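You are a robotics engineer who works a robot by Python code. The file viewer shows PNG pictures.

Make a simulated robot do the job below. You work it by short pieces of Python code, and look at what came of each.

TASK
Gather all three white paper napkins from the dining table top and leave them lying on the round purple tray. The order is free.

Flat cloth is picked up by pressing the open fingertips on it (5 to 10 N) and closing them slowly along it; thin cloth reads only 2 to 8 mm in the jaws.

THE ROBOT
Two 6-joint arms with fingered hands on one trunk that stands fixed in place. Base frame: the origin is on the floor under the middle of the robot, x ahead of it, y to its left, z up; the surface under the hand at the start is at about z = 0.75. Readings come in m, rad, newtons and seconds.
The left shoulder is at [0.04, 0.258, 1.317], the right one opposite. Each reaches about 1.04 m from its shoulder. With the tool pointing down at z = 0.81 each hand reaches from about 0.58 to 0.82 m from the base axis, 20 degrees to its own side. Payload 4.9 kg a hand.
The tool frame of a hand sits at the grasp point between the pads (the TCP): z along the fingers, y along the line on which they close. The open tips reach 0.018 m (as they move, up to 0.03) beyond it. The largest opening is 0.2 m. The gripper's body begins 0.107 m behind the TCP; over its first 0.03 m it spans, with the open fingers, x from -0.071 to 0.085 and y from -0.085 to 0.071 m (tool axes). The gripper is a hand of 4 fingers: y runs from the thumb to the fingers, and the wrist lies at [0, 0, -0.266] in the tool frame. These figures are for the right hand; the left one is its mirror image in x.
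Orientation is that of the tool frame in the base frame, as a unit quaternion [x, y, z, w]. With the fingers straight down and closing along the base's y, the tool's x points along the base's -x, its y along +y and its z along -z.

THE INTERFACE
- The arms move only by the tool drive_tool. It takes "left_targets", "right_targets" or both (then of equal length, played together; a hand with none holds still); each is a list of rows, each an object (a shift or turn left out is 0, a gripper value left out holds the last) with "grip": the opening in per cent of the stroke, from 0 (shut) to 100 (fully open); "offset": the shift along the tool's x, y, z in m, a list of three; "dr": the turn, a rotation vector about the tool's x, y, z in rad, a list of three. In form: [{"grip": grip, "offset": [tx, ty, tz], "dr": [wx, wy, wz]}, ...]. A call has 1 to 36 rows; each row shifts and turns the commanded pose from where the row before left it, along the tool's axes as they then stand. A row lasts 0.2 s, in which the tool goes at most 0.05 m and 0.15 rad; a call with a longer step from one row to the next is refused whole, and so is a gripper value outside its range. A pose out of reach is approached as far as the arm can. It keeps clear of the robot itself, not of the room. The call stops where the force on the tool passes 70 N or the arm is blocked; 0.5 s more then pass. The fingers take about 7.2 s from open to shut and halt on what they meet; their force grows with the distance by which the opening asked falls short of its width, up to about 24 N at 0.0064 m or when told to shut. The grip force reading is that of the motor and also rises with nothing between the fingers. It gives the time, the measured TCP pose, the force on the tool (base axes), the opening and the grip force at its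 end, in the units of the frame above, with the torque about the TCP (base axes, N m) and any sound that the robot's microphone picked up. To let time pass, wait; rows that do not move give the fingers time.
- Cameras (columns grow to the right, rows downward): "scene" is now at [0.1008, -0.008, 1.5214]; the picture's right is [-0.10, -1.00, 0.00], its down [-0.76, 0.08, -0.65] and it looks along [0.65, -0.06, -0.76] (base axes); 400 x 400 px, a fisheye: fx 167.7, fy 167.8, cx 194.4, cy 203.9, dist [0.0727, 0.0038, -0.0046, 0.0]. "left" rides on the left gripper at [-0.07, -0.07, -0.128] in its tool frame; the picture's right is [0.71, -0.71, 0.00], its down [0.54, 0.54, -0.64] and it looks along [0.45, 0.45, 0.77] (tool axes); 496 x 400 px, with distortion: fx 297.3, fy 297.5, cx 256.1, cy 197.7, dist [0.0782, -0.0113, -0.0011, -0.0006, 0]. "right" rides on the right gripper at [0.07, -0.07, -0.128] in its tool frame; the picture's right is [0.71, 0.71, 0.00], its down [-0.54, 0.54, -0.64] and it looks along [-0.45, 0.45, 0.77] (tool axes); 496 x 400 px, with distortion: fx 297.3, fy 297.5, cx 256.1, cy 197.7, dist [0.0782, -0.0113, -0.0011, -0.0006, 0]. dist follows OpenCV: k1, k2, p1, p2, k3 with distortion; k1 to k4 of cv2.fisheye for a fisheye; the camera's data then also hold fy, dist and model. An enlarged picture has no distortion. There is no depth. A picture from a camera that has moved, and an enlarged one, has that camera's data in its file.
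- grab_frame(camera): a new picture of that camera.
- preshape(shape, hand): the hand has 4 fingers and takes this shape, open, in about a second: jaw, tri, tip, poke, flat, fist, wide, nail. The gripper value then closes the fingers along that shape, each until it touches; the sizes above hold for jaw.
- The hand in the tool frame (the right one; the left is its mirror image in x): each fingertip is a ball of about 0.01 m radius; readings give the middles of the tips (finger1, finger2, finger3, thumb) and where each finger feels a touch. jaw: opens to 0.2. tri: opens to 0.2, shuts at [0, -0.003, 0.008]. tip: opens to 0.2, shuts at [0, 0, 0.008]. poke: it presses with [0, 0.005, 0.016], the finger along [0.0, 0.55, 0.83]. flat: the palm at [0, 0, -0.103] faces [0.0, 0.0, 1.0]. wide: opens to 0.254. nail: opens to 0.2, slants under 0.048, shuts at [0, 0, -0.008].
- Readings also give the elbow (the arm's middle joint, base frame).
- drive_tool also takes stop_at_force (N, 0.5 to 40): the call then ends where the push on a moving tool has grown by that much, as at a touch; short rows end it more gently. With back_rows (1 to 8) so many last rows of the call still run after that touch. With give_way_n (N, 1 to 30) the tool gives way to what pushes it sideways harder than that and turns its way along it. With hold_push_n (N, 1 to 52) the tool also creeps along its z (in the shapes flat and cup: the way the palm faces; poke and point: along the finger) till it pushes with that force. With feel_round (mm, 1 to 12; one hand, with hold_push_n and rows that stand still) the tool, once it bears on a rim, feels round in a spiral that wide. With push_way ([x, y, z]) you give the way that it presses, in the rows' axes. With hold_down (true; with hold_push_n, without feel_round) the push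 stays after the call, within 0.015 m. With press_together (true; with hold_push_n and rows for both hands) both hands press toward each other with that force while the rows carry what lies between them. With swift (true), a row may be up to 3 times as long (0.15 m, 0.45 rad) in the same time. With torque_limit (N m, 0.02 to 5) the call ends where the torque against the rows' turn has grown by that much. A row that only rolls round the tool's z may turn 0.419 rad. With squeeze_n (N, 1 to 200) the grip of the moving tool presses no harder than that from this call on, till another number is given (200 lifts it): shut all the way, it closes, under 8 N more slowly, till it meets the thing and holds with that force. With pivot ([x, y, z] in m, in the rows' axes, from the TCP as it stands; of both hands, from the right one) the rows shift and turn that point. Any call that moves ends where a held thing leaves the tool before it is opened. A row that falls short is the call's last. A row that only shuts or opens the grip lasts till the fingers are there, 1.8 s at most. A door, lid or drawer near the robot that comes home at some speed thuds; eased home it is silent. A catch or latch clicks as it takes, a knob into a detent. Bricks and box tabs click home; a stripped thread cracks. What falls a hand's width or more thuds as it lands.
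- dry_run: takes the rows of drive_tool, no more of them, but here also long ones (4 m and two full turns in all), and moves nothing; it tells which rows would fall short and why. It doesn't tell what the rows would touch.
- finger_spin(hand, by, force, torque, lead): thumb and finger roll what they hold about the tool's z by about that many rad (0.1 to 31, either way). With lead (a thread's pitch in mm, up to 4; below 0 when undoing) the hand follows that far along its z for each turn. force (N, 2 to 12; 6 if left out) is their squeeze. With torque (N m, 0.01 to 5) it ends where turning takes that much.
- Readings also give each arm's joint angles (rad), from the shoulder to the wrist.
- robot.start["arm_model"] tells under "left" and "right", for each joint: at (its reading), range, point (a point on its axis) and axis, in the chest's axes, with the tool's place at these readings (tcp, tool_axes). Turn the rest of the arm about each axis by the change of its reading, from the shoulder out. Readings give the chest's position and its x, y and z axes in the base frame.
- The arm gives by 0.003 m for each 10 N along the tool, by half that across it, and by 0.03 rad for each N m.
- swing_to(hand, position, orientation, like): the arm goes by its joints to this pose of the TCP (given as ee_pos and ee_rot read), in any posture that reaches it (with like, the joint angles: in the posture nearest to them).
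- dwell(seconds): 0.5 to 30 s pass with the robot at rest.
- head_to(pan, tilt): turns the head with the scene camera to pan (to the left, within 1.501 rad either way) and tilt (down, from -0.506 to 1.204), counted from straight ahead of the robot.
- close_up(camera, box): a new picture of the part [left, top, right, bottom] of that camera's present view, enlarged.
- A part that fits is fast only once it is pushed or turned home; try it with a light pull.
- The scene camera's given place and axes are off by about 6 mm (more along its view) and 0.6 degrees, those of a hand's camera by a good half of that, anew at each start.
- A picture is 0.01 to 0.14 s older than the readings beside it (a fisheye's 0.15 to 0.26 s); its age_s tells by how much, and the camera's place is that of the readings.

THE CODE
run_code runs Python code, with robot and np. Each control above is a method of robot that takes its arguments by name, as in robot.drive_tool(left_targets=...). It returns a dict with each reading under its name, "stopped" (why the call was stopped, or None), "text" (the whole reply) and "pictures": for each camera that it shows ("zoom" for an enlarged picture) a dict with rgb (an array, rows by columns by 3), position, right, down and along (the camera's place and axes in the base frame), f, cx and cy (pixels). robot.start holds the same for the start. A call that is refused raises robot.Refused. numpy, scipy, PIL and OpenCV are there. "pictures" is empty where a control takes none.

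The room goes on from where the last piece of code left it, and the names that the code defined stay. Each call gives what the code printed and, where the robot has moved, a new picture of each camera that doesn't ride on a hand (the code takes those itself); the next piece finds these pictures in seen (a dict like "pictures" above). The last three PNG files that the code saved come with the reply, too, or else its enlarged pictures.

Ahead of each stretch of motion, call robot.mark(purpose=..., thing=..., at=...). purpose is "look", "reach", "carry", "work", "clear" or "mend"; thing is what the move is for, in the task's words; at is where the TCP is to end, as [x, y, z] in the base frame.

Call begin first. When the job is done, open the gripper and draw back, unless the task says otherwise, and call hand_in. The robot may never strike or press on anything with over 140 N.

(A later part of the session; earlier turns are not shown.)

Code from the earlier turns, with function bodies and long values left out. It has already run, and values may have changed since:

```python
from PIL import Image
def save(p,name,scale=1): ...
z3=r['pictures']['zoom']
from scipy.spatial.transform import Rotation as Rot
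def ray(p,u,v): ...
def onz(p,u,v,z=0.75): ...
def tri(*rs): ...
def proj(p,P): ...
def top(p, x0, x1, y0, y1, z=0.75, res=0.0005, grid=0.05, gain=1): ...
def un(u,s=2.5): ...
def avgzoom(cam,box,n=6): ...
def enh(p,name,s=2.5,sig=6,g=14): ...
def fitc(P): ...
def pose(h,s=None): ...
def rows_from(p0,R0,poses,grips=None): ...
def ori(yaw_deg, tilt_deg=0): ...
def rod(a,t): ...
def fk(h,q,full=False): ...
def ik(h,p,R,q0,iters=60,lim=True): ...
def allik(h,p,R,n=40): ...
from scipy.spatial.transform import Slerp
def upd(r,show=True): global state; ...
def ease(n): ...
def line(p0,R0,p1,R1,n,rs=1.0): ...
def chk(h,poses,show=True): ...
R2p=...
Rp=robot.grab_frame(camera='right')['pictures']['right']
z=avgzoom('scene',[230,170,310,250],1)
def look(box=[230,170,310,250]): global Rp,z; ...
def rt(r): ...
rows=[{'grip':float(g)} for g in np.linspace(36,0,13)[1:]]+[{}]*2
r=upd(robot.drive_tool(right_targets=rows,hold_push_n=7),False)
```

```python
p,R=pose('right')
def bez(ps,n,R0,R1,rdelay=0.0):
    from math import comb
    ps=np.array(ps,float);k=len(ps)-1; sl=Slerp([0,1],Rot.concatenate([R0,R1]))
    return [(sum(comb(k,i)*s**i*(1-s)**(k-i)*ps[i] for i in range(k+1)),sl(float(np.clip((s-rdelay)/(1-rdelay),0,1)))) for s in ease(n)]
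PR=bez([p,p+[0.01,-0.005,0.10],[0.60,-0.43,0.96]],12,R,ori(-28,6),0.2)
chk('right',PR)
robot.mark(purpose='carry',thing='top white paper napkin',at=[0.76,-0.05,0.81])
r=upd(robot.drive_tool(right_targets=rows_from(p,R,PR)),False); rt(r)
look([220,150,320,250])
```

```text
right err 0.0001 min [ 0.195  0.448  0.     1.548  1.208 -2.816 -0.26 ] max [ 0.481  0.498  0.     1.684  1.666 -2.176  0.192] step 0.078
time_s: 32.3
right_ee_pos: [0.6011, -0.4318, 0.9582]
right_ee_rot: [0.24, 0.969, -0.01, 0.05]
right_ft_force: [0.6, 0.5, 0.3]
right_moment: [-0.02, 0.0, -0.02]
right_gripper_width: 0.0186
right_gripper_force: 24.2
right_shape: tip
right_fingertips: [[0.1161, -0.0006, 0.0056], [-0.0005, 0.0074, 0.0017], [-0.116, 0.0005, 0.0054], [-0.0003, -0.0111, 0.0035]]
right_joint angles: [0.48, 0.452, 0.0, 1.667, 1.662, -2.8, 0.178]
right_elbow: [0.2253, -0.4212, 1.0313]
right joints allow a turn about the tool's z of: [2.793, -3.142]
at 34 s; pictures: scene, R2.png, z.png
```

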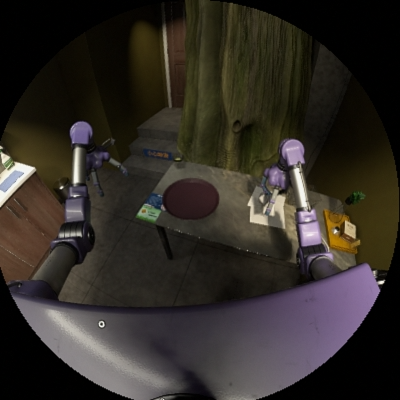

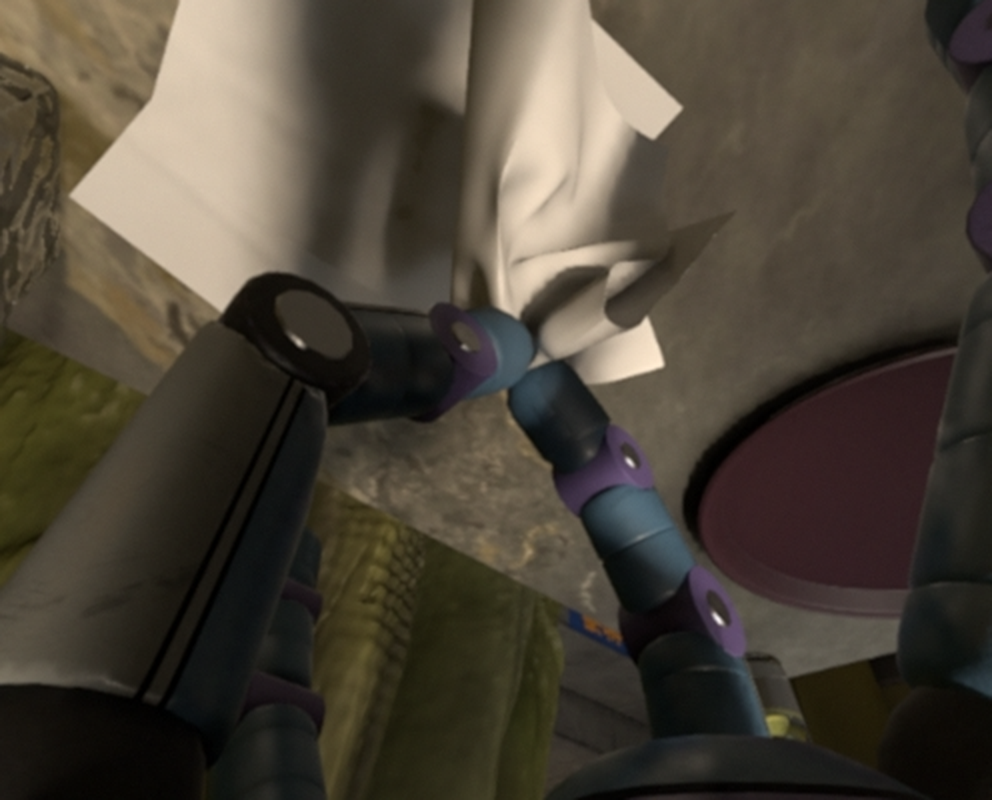

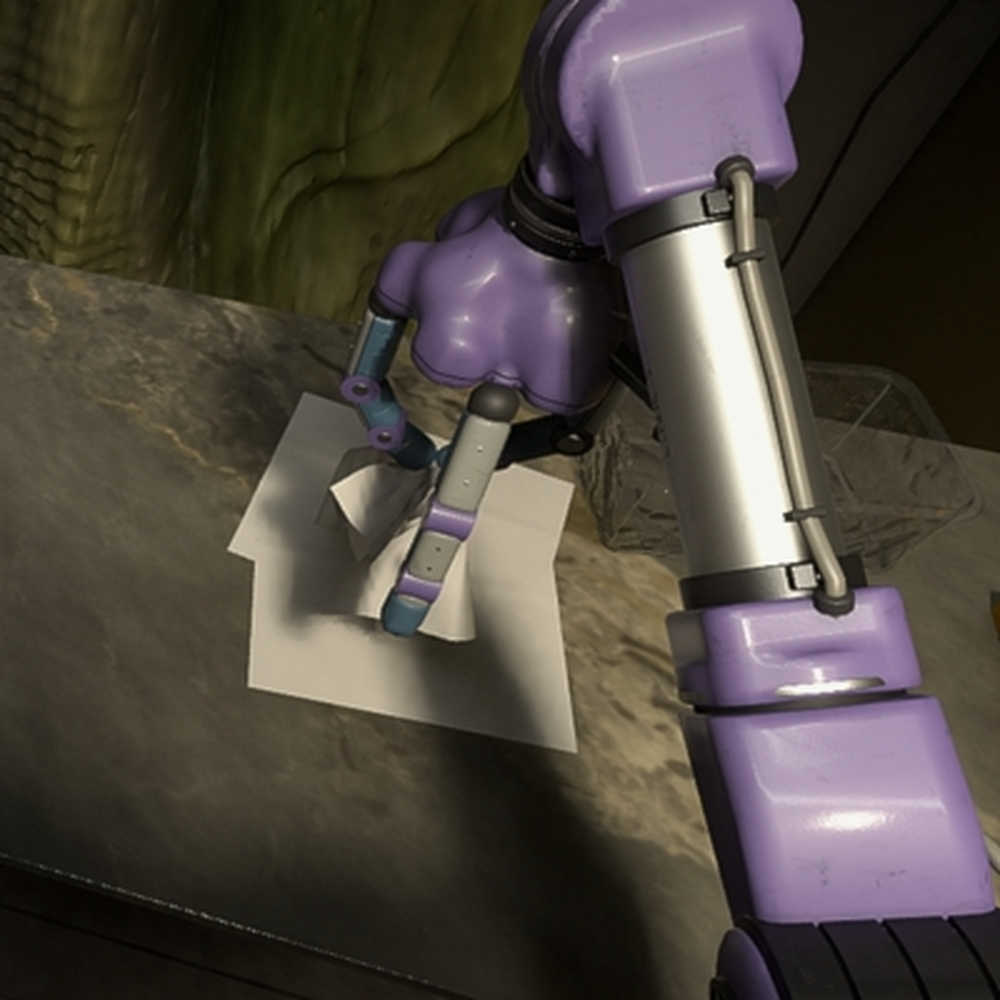

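```python
print((proj(z,[[0.601,-0.432,h] for h in (0.95,0.85,0.8,0.76)])+.5)*2.5)
p,R=pose('right')
PR=bez([p,[0.65,-0.37,1.02],[0.77,-0.19,1.02],[0.80,-0.085,0.975]],16,R,ori(5,12))
chk('right',PR)
rr=rows_from(p,R,PR); d=robot.dry_run(right_targets=rr)['text'];print(d)
if d.startswith('every row'):
    r=upd(robot.drive_tool(right_targets=rr),False); rt(r)
    look([150,150,240,240])
    zN=avgzoom('scene',[230,170,310,250],6); Image.fromarray(top(zN,0.45,0.95,-0.75,-0.3,z=0.764)).save('t1.png')
```

```text
[[424.951 472.717]
 [369.527 578.34 ]
 [345.332 624.448]
 [327.403 658.616]]
right err 0.9459 min [ 0.488 -0.133  0.     0.035  1.658 -2.862  0.169] max [ 1.87   0.446  0.     1.659  2.862 -2.804  3.002] step 2.754
right hand would fall short: row 4 (row 4: joint 5 at its end (1 is at the shoulder); short by 0.024 m and 0.035 rad; another posture of the arm reaches the last pose)
right fingertips at the last pose, as now bent (base frame): [[0.689, -0.094, 0.944], [0.801, -0.077, 0.972], [0.915, -0.075, 0.992], [0.803, -0.096, 0.971]]
at 37 s; pictures: scene
```

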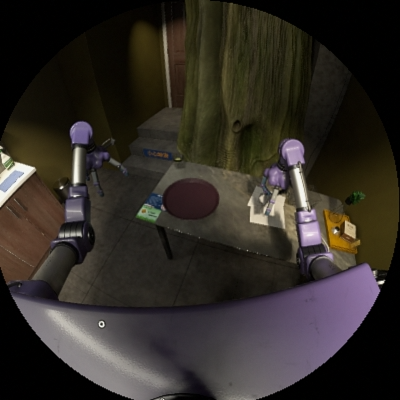

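```python
from math import comb
def bz(ps,s):
    ps=np.array(ps,float);k=len(ps)-1
    return sum(comb(k,i)*s**i*(1-s)**(k-i)*ps[i] for i in range(k+1))
def yt(R):
    M=R.as_matrix(); return [np.degrees(np.arctan2(-M[0,1],M[1,1])),np.degrees(np.arcsin(-M[2,0]))]
def path(ctrl,n):
    # control points x,y,z,yaw,tilt, from the present pose
    p,R=pose('right'); c=[[*p,*yt(R)]]+ctrl
    return [(v[:3],ori(v[3],v[4])) for v in (bz(c,s) for s in ease(n))]
def go(PR,grips=None,extra=[],**kw):
    p,R=pose('right'); Q,E=chk('right',PR)
    rr=rows_from(p,R,PR,grips)+extra; d=robot.dry_run(right_targets=rr)['text']
    if not d.startswith('every row'): print(d); return None
    r=upd(robot.drive_tool(right_targets=rr,**kw),False); rt(r); return r
PR=path([[0.66,-0.37,1.0,-20,17],[0.77,-0.19,1.015,-3,17],[0.80,-0.085,0.975,5,12]],16)
if go(PR):
    look([150,150,240,240])
    zN=avgzoom('scene',[230,170,310,250],6); Image.fromarray(top(zN,0.45,0.95,-0.75,-0.3,z=0.764)).save('t1.png')
```

```text
right err 0.0001 min [ 0.486 -0.257  0.     0.847  0.517 -2.799 -0.805] max [ 1.004  0.442  0.     1.67   1.642 -2.032  0.163] step 0.14
time_s: 43.1
right_ee_pos: [0.8003, -0.0831, 0.9745]
right_ee_rot: [-0.04, 0.994, 0.003, 0.105]
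right_ft_force: [0.5, -0.2, 0.4]
right_moment: [0.02, 0.0, 0.0]
right_gripper_width: 0.0186
right_gripper_force: 24.2
right_shape: tip
right_fingertips: [[0.1149, -0.0004, 0.0056], [-0.0005, 0.0074, 0.0017], [-0.116, 0.0005, 0.0054], [-0.0003, -0.0111, 0.0035]]
right_joint angles: [1.011, -0.258, 0.0, 0.838, 0.511, -2.028, -0.799]
right_elbow: [0.3611, -0.1626, 1.1525]
right joints allow a turn about the tool's z of: [3.665, -2.094]
at 47 s; pictures: scene, R2.png, z.png, t1.png
```

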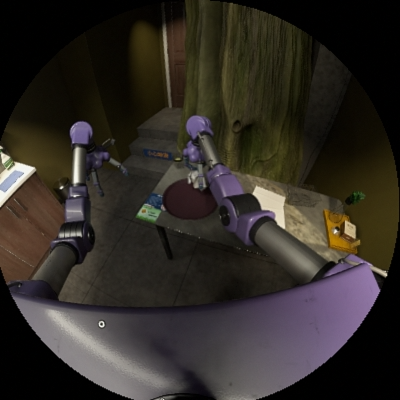

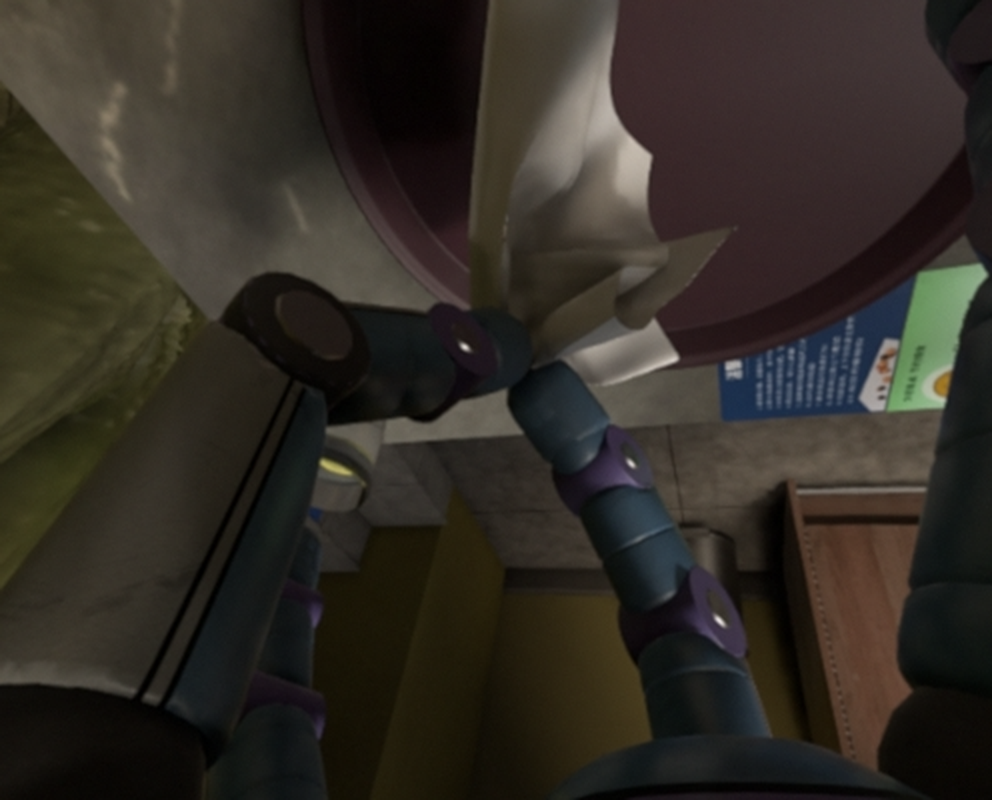

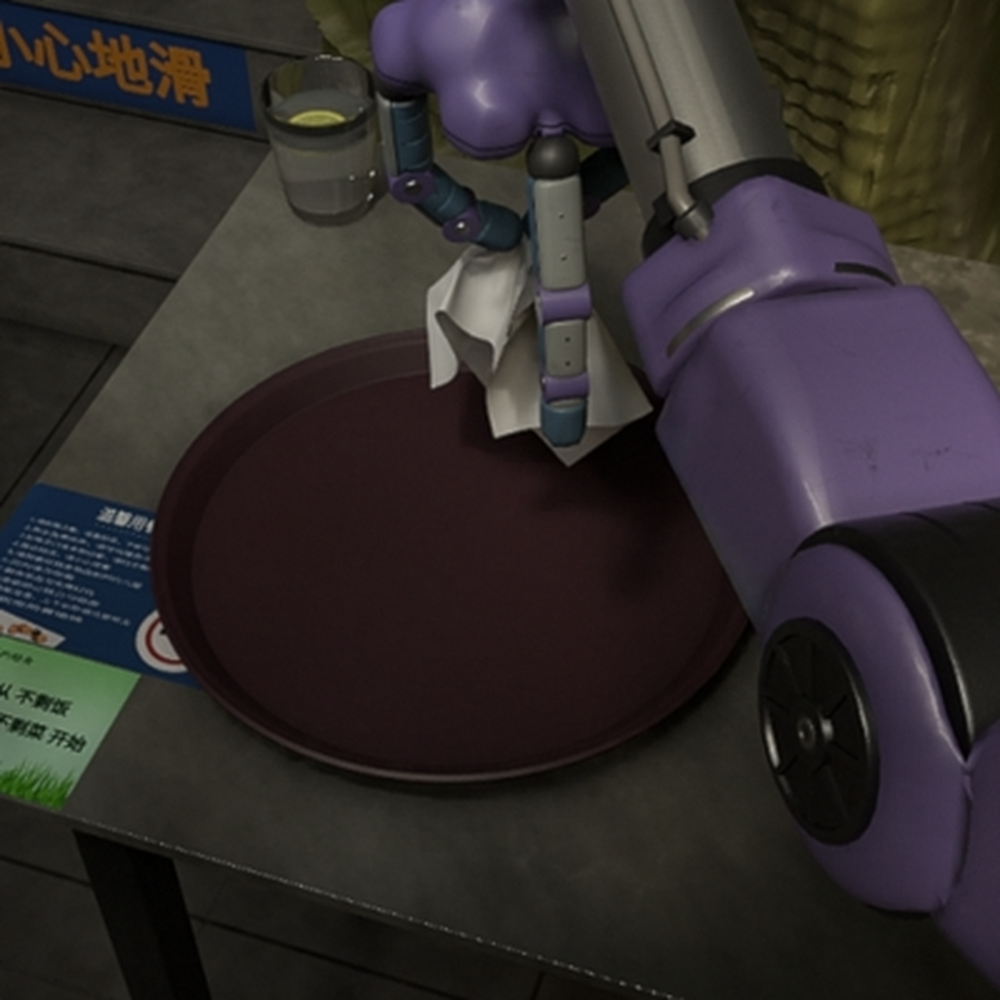

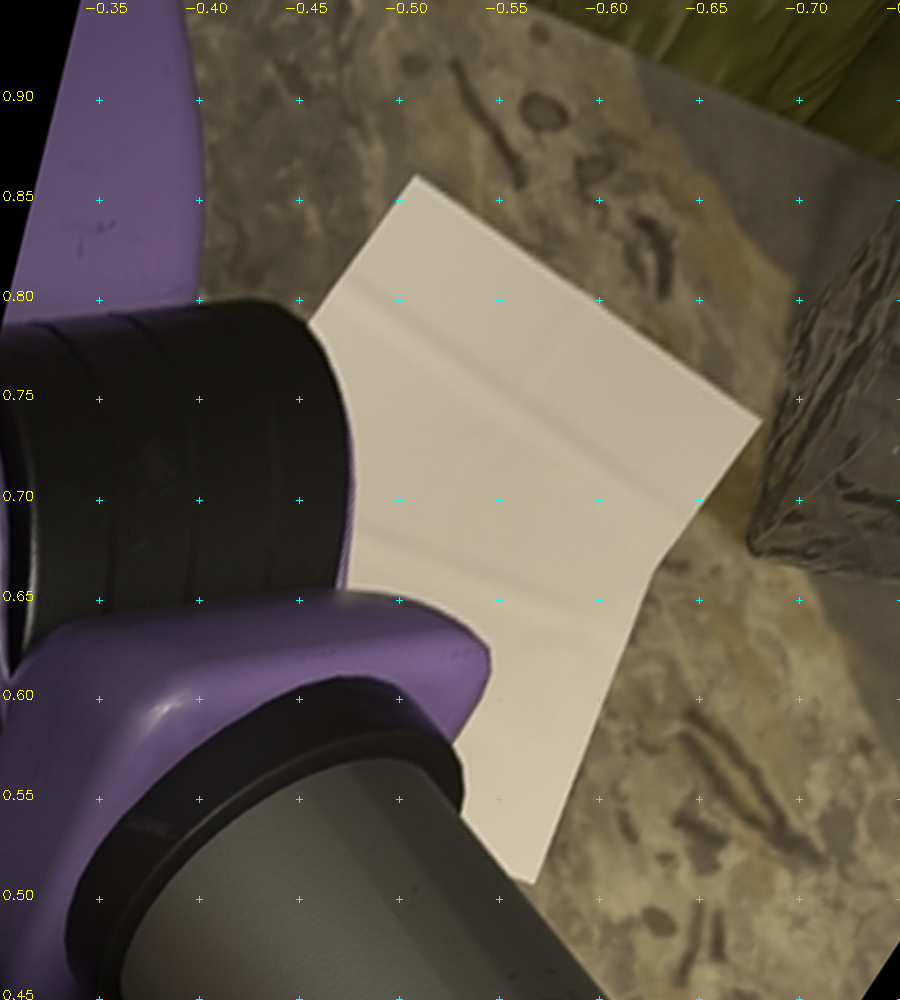

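```python
PR=path([[0.80,-0.04,0.93,5,13],[0.775,-0.03,0.87,5,10],[0.745,-0.03,0.822,5,7]],14)
robot.mark(purpose='carry',thing='top white paper napkin',at=[0.745,-0.03,0.822])
if go(PR): look([150,150,240,240])
```

```text
right err 0.0001 min [ 0.859 -0.328  0.     0.7    0.315 -2.019 -0.861] max [ 1.004 -0.263  0.     0.838  0.505 -1.766 -0.801] step 0.035
right hand would fall short: row 12, 13 (row 12: the arm would meet the robot's body; short by 0.011 m and 0.017 rad; no clear posture reaches the last pose from here)
right fingertips at the last pose, as now bent (base frame): [[0.632, -0.042, 0.801], [0.745, -0.024, 0.819], [0.861, -0.022, 0.83], [0.747, -0.043, 0.819]]
at 48 s; pictures: scene
```

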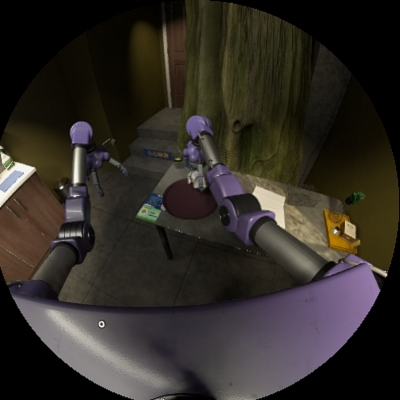

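```python
def ori(yaw,tilt=0,roll=0):
    return Rot.from_euler('ZYX',[yaw,-tilt,roll],degrees=True)*Rot.from_quat([0,1,0,0])
def yt(R):
    a=(R*Rot.from_quat([0,1,0,0]).inv()).as_euler('ZYX',degrees=True); return [a[0],-a[1],a[2]]
def path(ctrl,n):
    p,R=pose('right'); c=[[*p,*yt(R)]]+[list(k)+[0]*(6-len(k)) for k in ctrl]
    return [(v[:3],ori(*v[3:])) for v in (bz(c,s) for s in ease(n))]
print(ori(0,0,10).as_matrix()[:,2], yt(pose('right')[1]))
PR=path([[0.80,-0.04,0.93,5,13,4],[0.775,-0.03,0.87,5,9,8],[0.745,-0.03,0.82,5,5,9]],14)
if go(PR): look([150,150,240,240])
```

```text
[ 0.     0.174 -0.985] [np.float64(4.623902449383829), np.float64(12.054386468008536), np.float64(-0.14262410112651888)]
right err 0.0001 min [ 0.878 -0.278  0.     0.679  0.491 -2.019 -0.917] max [ 1.004 -0.263  0.     0.839  0.527 -1.771 -0.802] step 0.033
time_s: 52.8
right_ee_pos: [0.7464, -0.033, 0.8195]
right_ee_rot: [-0.047, 0.995, 0.079, 0.04]
right_ft_force: [1.0, 0.3, -0.3]
right_moment: [0.01, 0.04, 0.02]
right_gripper_width: 0.0186
right_gripper_force: 23.9
right_shape: tip
right_fingertips: [[0.1149, -0.0004, 0.0056], [-0.0005, 0.0074, 0.0017], [-0.116, 0.0005, 0.0054], [-0.0003, -0.0111, 0.0035]]
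right_joint angles: [0.878, -0.264, 0.0, 0.679, 0.527, -1.772, -0.92]
right_elbow: [0.3385, -0.1615, 1.1119]
right joints allow a turn about the tool's z of: [3.84, -2.094]
at 54 s; pictures: scene, R2.png, z.png
```

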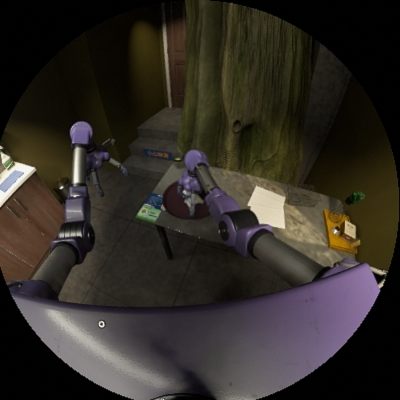

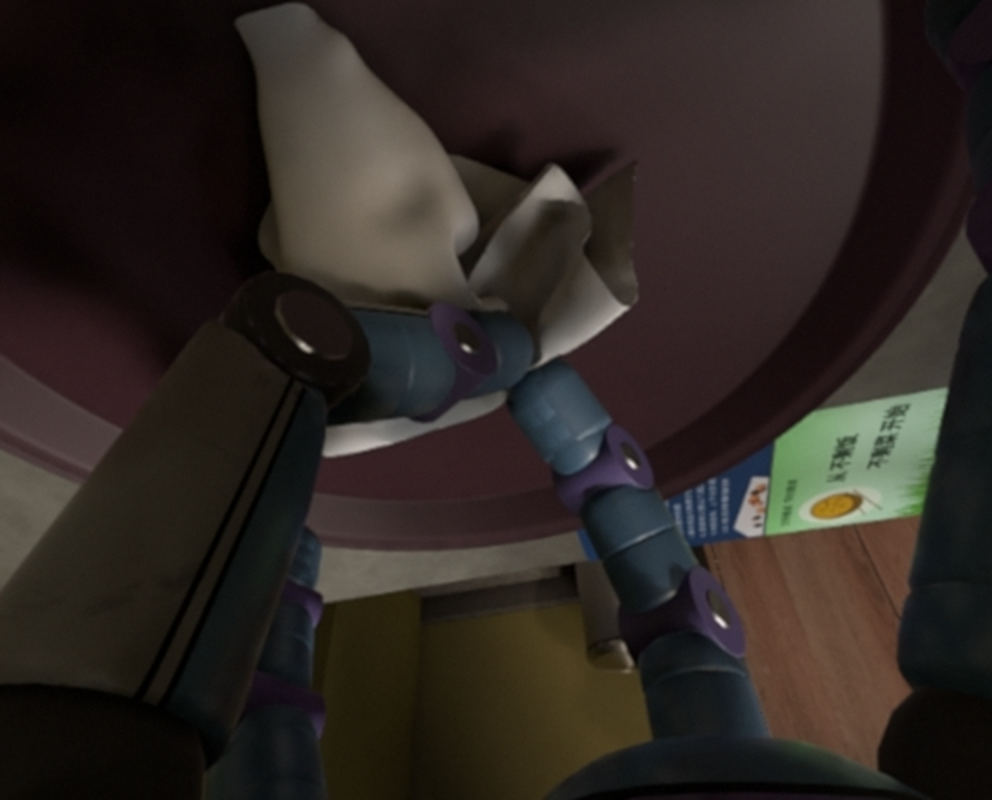

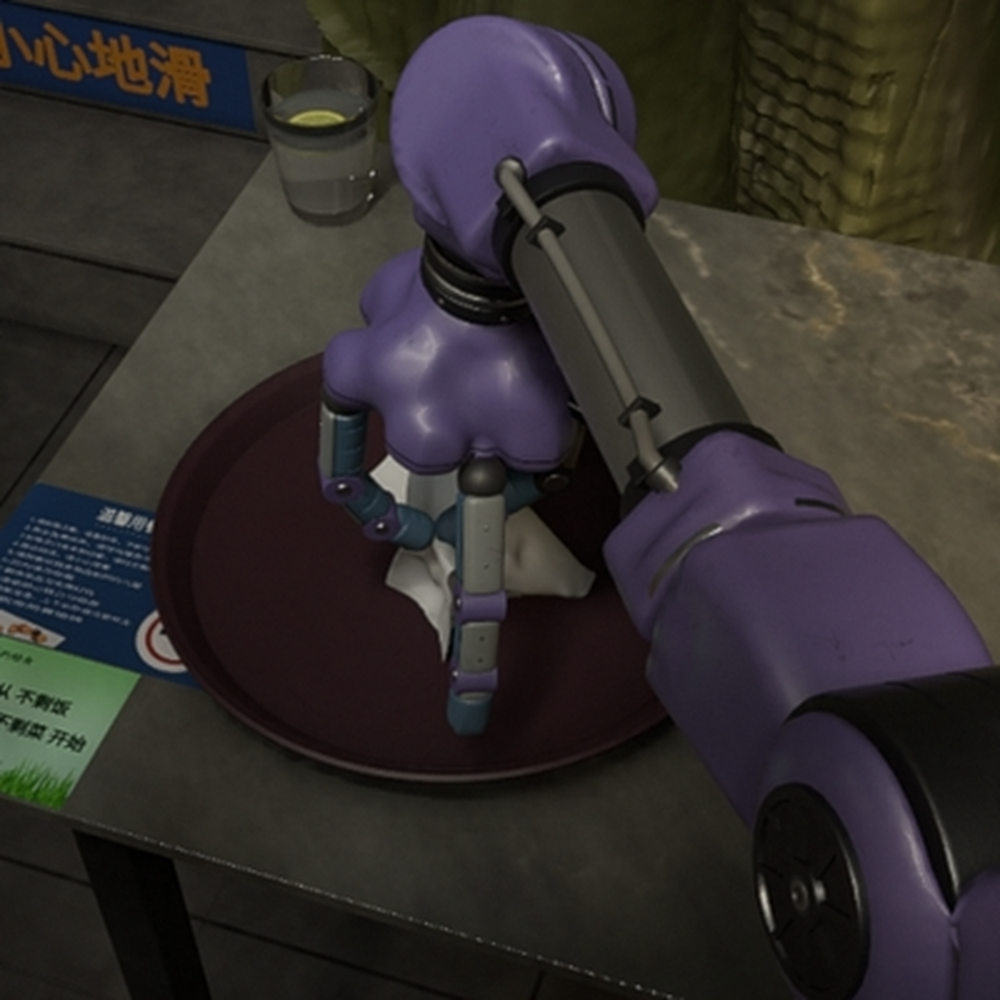

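```python
robot.mark(purpose='clear',thing='top white paper napkin',at=[0.746,-0.033,0.82])
r=upd(robot.drive_tool(right_targets=[{'grip':25}]),False); rt(r)
look([150,150,240,240])
zN=avgzoom('scene',[230,170,310,250],8); Image.fromarray(top(zN,0.45,0.95,-0.75,-0.3,z=0.764)).save('t1.png')
```

```text
time_s: 55.6
right_ee_pos: [0.7453, -0.0319, 0.8197]
right_ee_rot: [-0.047, 0.995, 0.079, 0.04]
right_ft_force: [0.1, 0.4, -0.2]
right_mean force: [-0.09, -0.15, 0.07]
right_moment: [-0.01, 0.02, 0.04]
right_gripper_width: 0.049
right_gripper_force: 0.1
right_shape: tip
right_fingertips: [[0.145, -0.0005, -0.0131], [0.0003, 0.0357, 0.0071], [-0.146, 0.0, -0.0133], [0.0004, -0.035, 0.009]]
right_joint angles: [0.878, -0.264, 0.0, 0.681, 0.527, -1.773, -0.92]
right_elbow: [0.3385, -0.1615, 1.1119]
right joints allow a turn about the tool's z of: [3.84, -2.094]
at 56 s; pictures: scene, R2.png, z.png, t1.png
```

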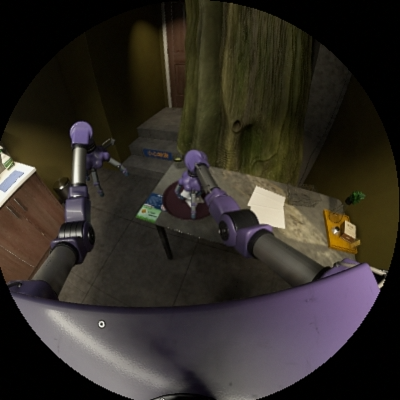

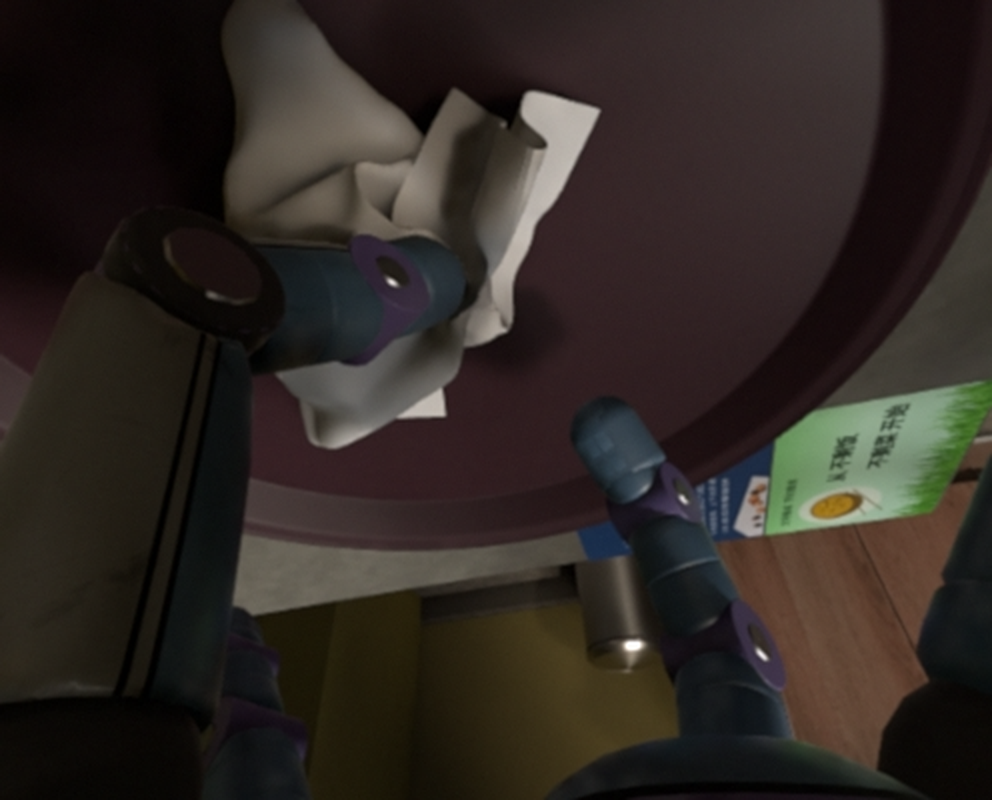

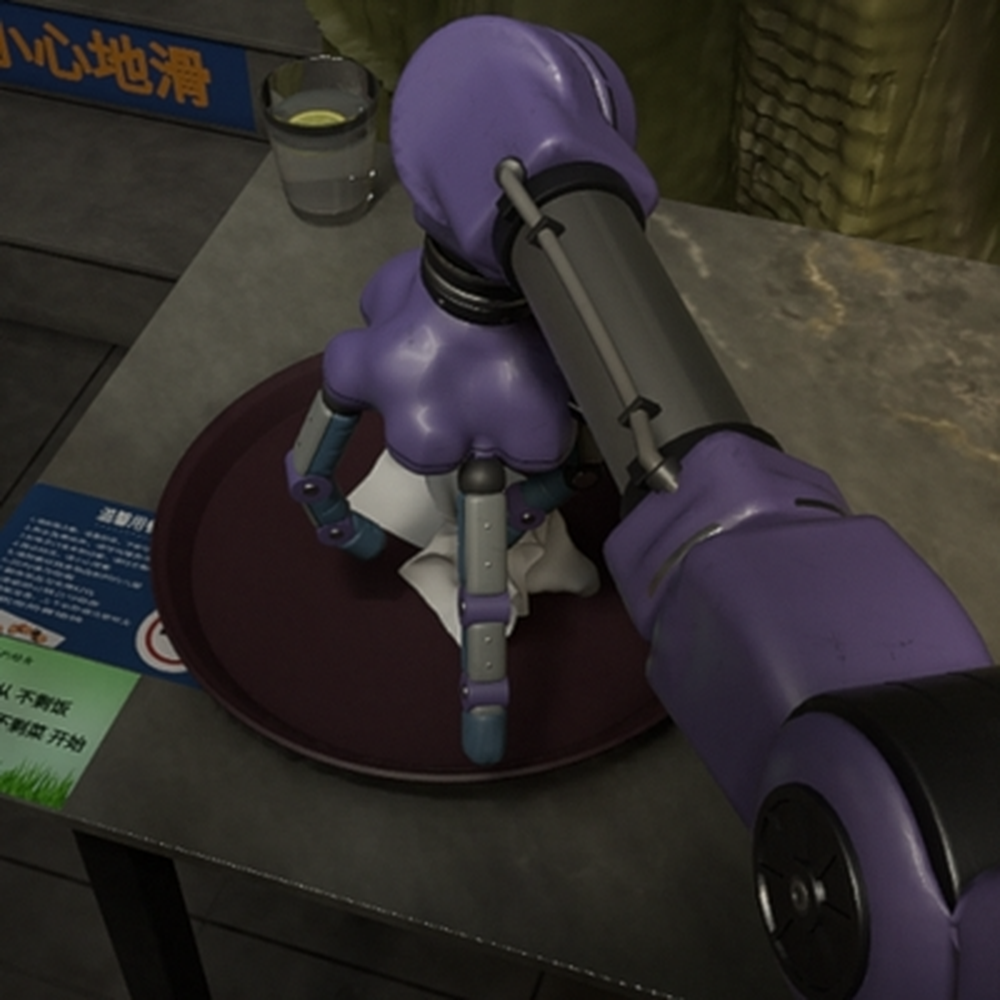

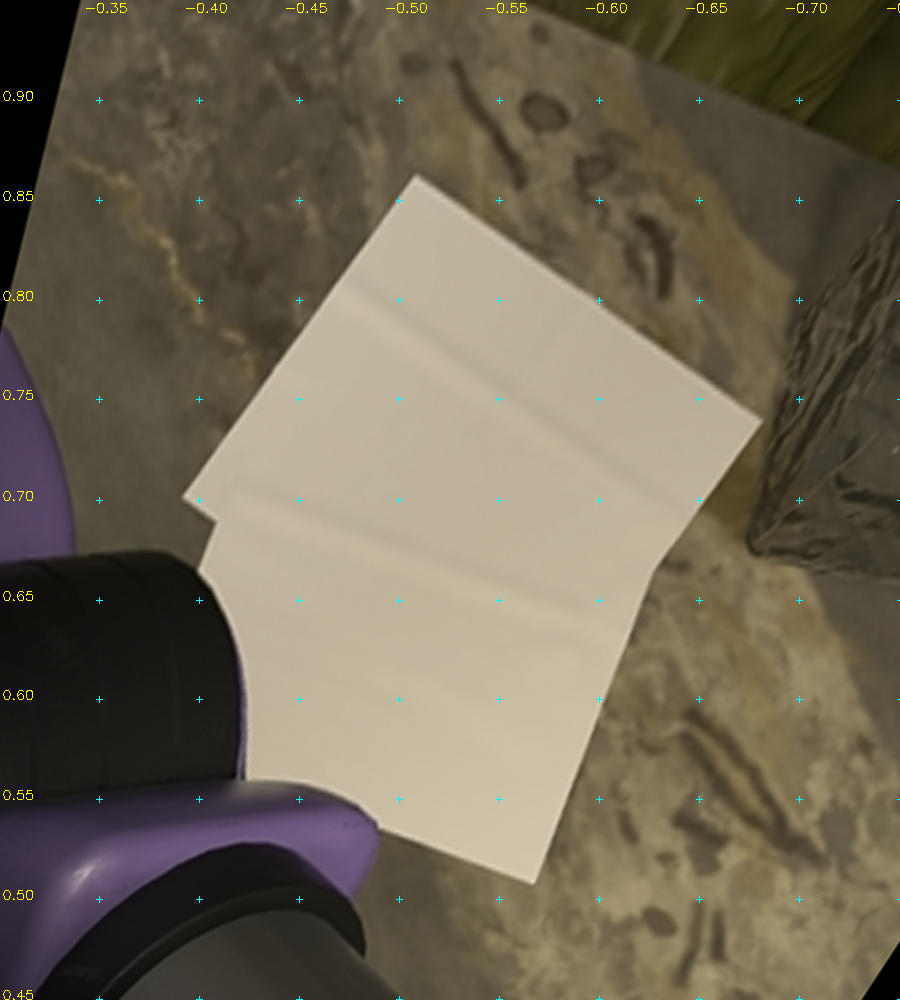

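```python
gB=[0.602,-0.475]
robot.mark(purpose='reach',thing='second white paper napkin',at=[*gB,0.771])
n=20
PR=path([[0.745,-0.04,0.96,3,7,8],[0.66,-0.30,0.90,-15,4,3],[*gB,0.90,-30,0,0],[*gB,0.786,-30,0,0]],n)
g=[25]*4+list(np.linspace(25,40,7)[1:])+[40]*10
if go(PR,g):
    look()
    zT=avgzoom('scene',[150,160,230,240],1); save(zT,'zT.png',2)
```

```text
right err 0.0 min [ 0.423 -0.268  0.     0.695  0.531 -2.536 -0.91 ] max [ 0.874  0.439  0.     1.454  1.279 -1.788 -0.231] step 0.11
Traceback (most recent call last):
  File "code20", line 7, in <module>
    if go(PR,g):
       ~~^^^^^^
  File "code16", line 16, in go
    r=upd(robot.drive_tool(right_targets=rr,**kw),False); rt(r); return r
          ~~~~~~~~~~~~~~~~^^^^^^^^^^^^^^^^^^^^^^^
Refused: row 9 steps farther than a row can; nothing moved
at 56 s; pictures: scene
```

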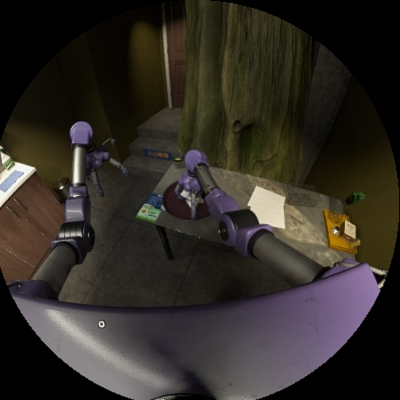

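```python
def path(ctrl,n):
    p,R=pose('right'); c=[[*p,*yt(R)]]+[list(k)+[0]*(6-len(k)) for k in ctrl]
    S=np.linspace(0,1,200); P=np.array([bz(c,s)[:3] for s in S]); L=np.r_[0,np.cumsum(np.linalg.norm(np.diff(P,axis=0),axis=1))]
    print('length',L[-1].round(3),'max step',(L[-1]*1.5/n).round(3))
    return [(v[:3],ori(*v[3:])) for v in (bz(c,s) for s in np.interp(ease(n)*L[-1],L,S))]
PR=path([[0.745,-0.04,0.96,3,7,8],[0.66,-0.30,0.90,-15,4,3],[*gB,0.90,-30,0,0],[*gB,0.786,-30,0,0]],n)
if go(PR,g):
    look()
    zT=avgzoom('scene',[150,160,230,240],1); save(zT,'zT.png',2)
```

```text
length 0.559 max step 0.042
right err 0.0 min [ 0.423 -0.268  0.     0.695  0.531 -2.533 -0.91 ] max [ 0.874  0.438  0.     1.453  1.28  -1.788 -0.229] step 0.109
time_s: 60.2
right_ee_pos: [0.6029, -0.476, 0.7849]
right_ee_rot: [0.259, 0.966, -0.001, 0.0]
right_ft_force: [-0.2, -0.1, 0.3]
right_moment: [0.01, 0.05, -0.01]
right_gripper_width: 0.0789
right_gripper_force: 0.1
right_shape: tip
right_fingertips: [[0.1461, -0.0002, -0.0125], [-0.0006, 0.0502, 0.0081], [-0.146, 0.0, -0.0133], [-0.0006, -0.0507, 0.0088]]
right_joint angles: [0.428, 0.428, 0.0, 1.269, 1.127, -2.135, -0.436]
right_elbow: [0.2082, -0.4145, 1.022]
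right joints allow a turn about the tool's z of: [3.316, -2.443]
at 60 s; pictures: scene, R2.png, z.png, zT.png
```

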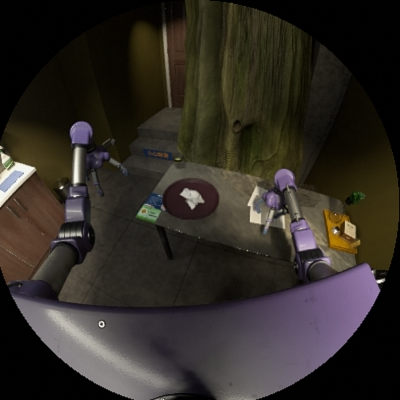

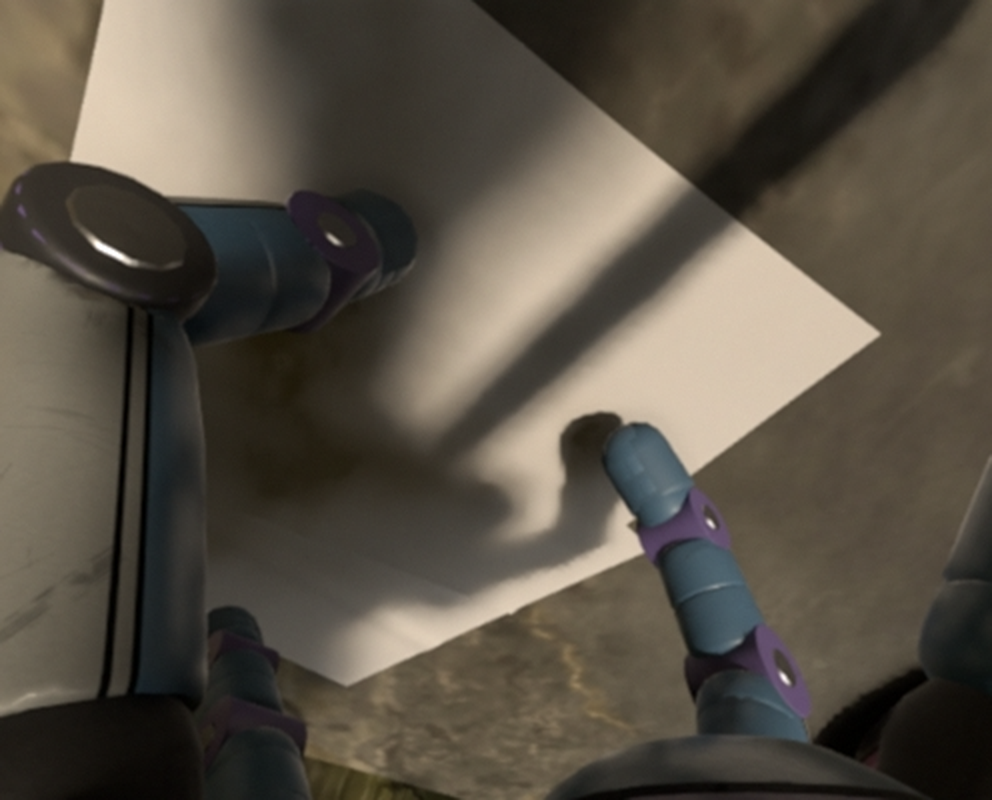

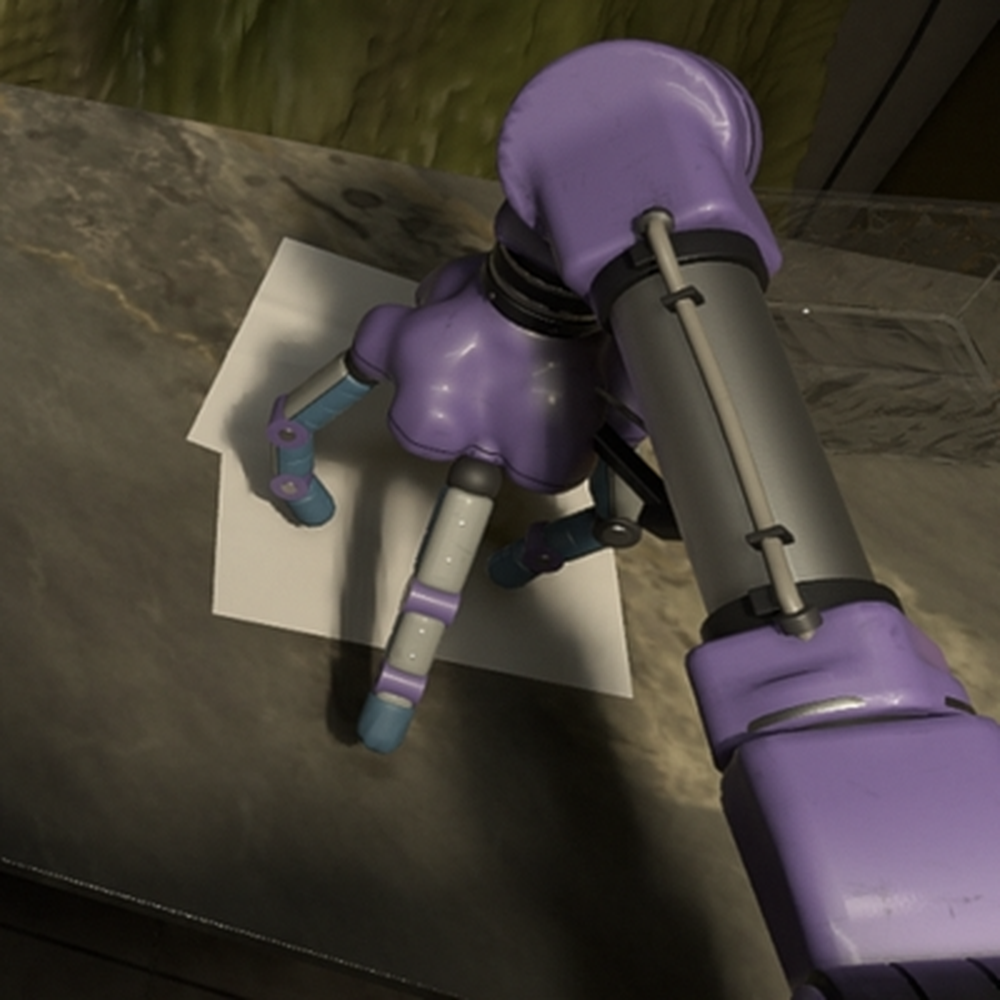

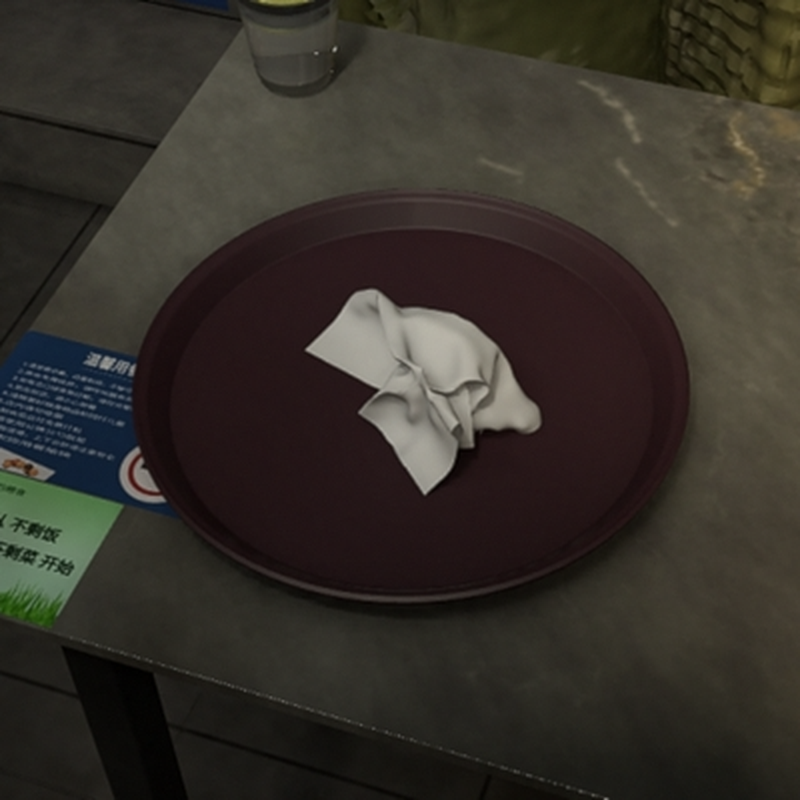

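```python
def pinch(n_down=10):
    r=upd(robot.drive_tool(right_targets=[{'offset':[0,0,0.004]}]*2+[{'offset':[0,0,0.002]}]*n_down,stop_at_force=3))
    if not r['stopped']: return
    gs=[34,28,22,16,10,5,0]
    r=upd(robot.drive_tool(right_targets=[{}]*3+[{'grip':g} for g in gs],hold_push_n=7),False); rt(r)
    if r['stopped'] and 'left the tool' in r['stopped']:
        gs=[g for g in gs if g*0.002<r['right_gripper_width']-0.004]
        r=upd(robot.drive_tool(right_targets=[{'grip':g} for g in gs],hold_push_n=7),False); rt(r)
pinch(7); look()
```

```text
t 62.3 stopped stopped in row 8 (right hand): the force on the tool changed by as much as was asked; the commanded pose now lies on the row's line, as far along as the tool got
   right_ee_pos [0.603, -0.4751, 0.7688]
   right_ee_rot [0.258, 0.966, 0.0, 0.001]
   right_ft_force [1.1, -0.3, 1.3]
   right_gripper_width 0.0795
   right_gripper_force 0.1
   right_fingertips [[0.1461, -0.0002, -0.0125], [0.0004, 0.0492, 0.0082], [-0.146, 0.0, -0.0133], [0.0001, -0.0502, 0.0085]]
   right_joint angles [0.422, 0.419, 0.0, 1.239, 1.089, -2.082, -0.475]
time_s: 64.3
right_ee_pos: [0.6026, -0.4759, 0.7661]
right_ee_rot: [0.258, 0.966, 0.0, 0.001]
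right_ft_force: [0.5, 0.0, 0.4]
right_mean force: [-0.26, 0.37, 4.78]
right_moment: [0.0, -0.03, 0.03]
right_gripper_width: 0.039
right_gripper_force: 23.9
right_shape: tip
right_fingertips: [[0.1383, -0.0004, -0.0071], [-0.0004, 0.0155, -0.0009], [-0.1386, -0.0006, -0.0072], [-0.0007, -0.0217, 0.0022]]
right_joint angles: [0.419, 0.417, 0.0, 1.232, 1.08, -2.066, -0.487]
right_elbow: [0.2085, -0.4114, 1.0188]
right joints allow a turn about the tool's z of: [3.491, -2.443]
stopped in row 5 (right hand): the held thing left the tool; the commanded pose is now the measured one
time_s: 66.5
right_ee_pos: [0.603, -0.4751, 0.7663]
right_ee_rot: [0.258, 0.966, 0.0, 0.002]
right_ft_force: [0.6, 0.9, 6.8]
right_mean force: [-0.81, 0.54, 6.71]
right_moment: [-0.04, 0.04, 0.0]
right_gripper_width: 0.0157
right_gripper_force: 23.8
right_shape: tip
right_fingertips: [[0.1205, 0.0004, 0.0054], [0.0007, 0.0094, 0.0022], [-0.1266, 0.0002, 0.0012], [-0.0001, -0.0077, 0.0041]]
right_touch: [-, -, -, [0.0025, -0.0068, 0.0166]]
right_joint angles: [0.421, 0.417, 0.0, 1.232, 1.077, -2.063, -0.489]
right_elbow: [0.2085, -0.4114, 1.0188]
right joints allow a turn about the tool's z of: [3.491, -2.443]
at 68 s; pictures: scene, R2.png, z.png
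```

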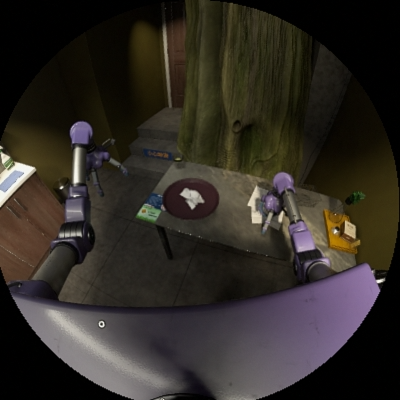

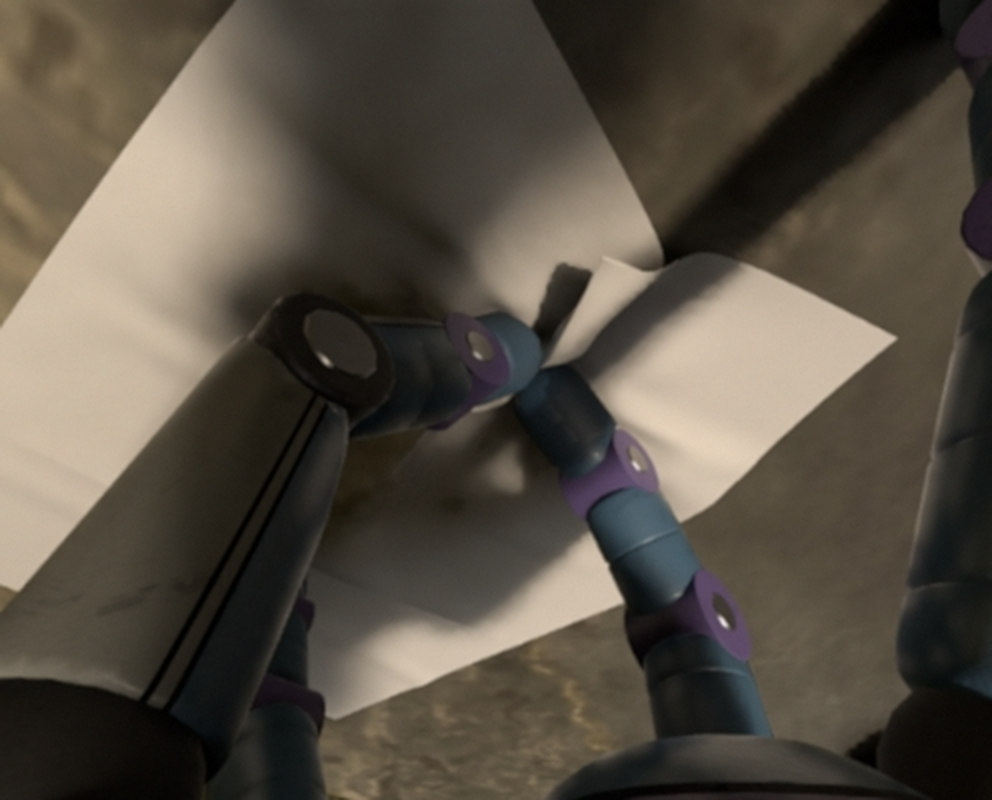

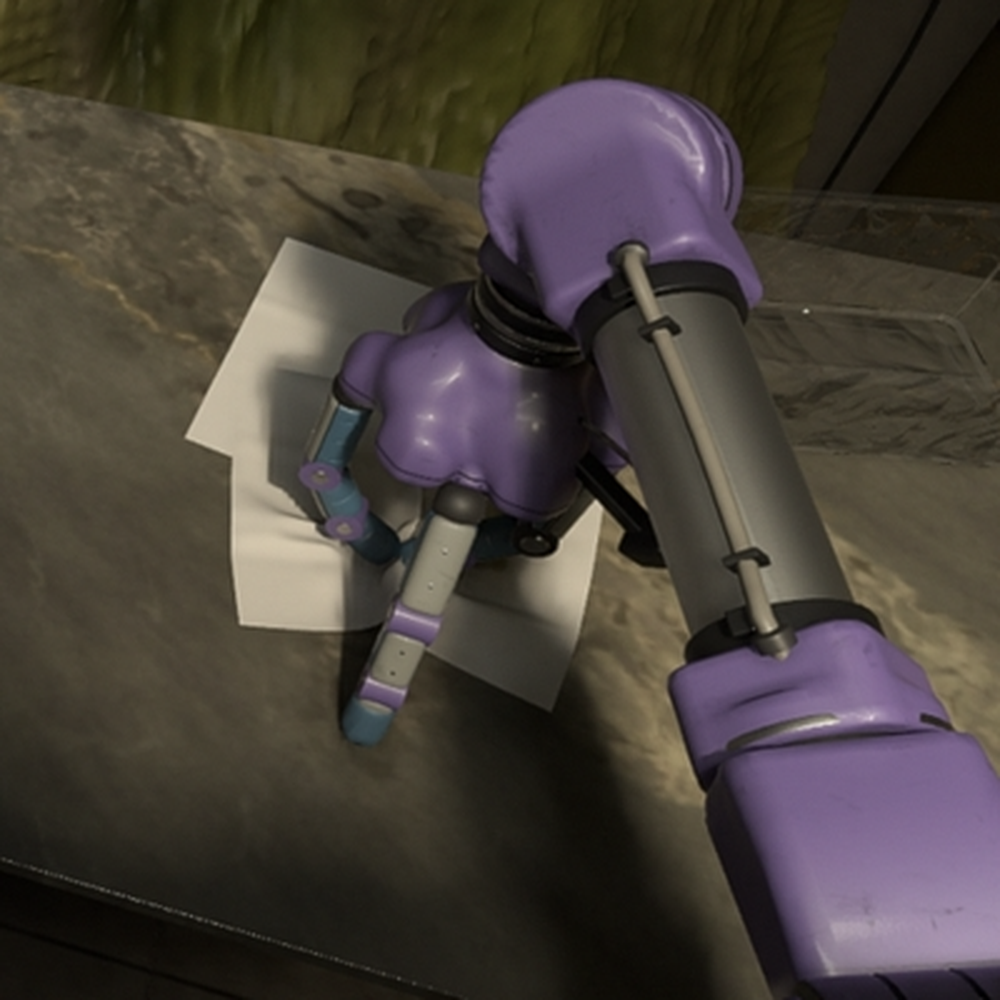

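```python
robot.mark(purpose='carry',thing='second white paper napkin',at=[0.755,-0.085,0.83])
PR=path([[0.612,-0.48,0.86,-30,2,0],[0.64,-0.48,0.94,-28,9,0],[0.66,-0.43,0.98,-22,14,0]],12)
if go(PR): look([220,150,320,250])
```

```text
length 0.234 max step 0.029
right err 0.0 min [ 0.42   0.383  0.     1.244  1.087 -2.504 -0.477] max [ 0.565  0.464  0.     1.596  1.301 -2.077 -0.224] step 0.061
time_s: 70.4
right_ee_pos: [0.6598, -0.4295, 0.9753]
right_ee_rot: [0.191, 0.974, -0.023, 0.119]
right_ft_force: [-1.3, -0.7, -0.5]
right_moment: [0.03, -0.03, -0.02]
right_gripper_width: 0.015
right_gripper_force: 24.2
right_shape: tip
right_fingertips: [[0.1164, 0.0002, 0.0077], [0.0007, 0.0094, 0.0022], [-0.1151, -0.0003, 0.0057], [0.0002, -0.0074, 0.0049]]
right_joint angles: [0.56, 0.382, 0.0, 1.592, 1.271, -2.498, -0.236]
right_elbow: [0.2525, -0.3967, 1.0411]
right joints allow a turn about the tool's z of: [3.142, -2.618]
at 72 s; pictures: scene, R2.png, z.png
```

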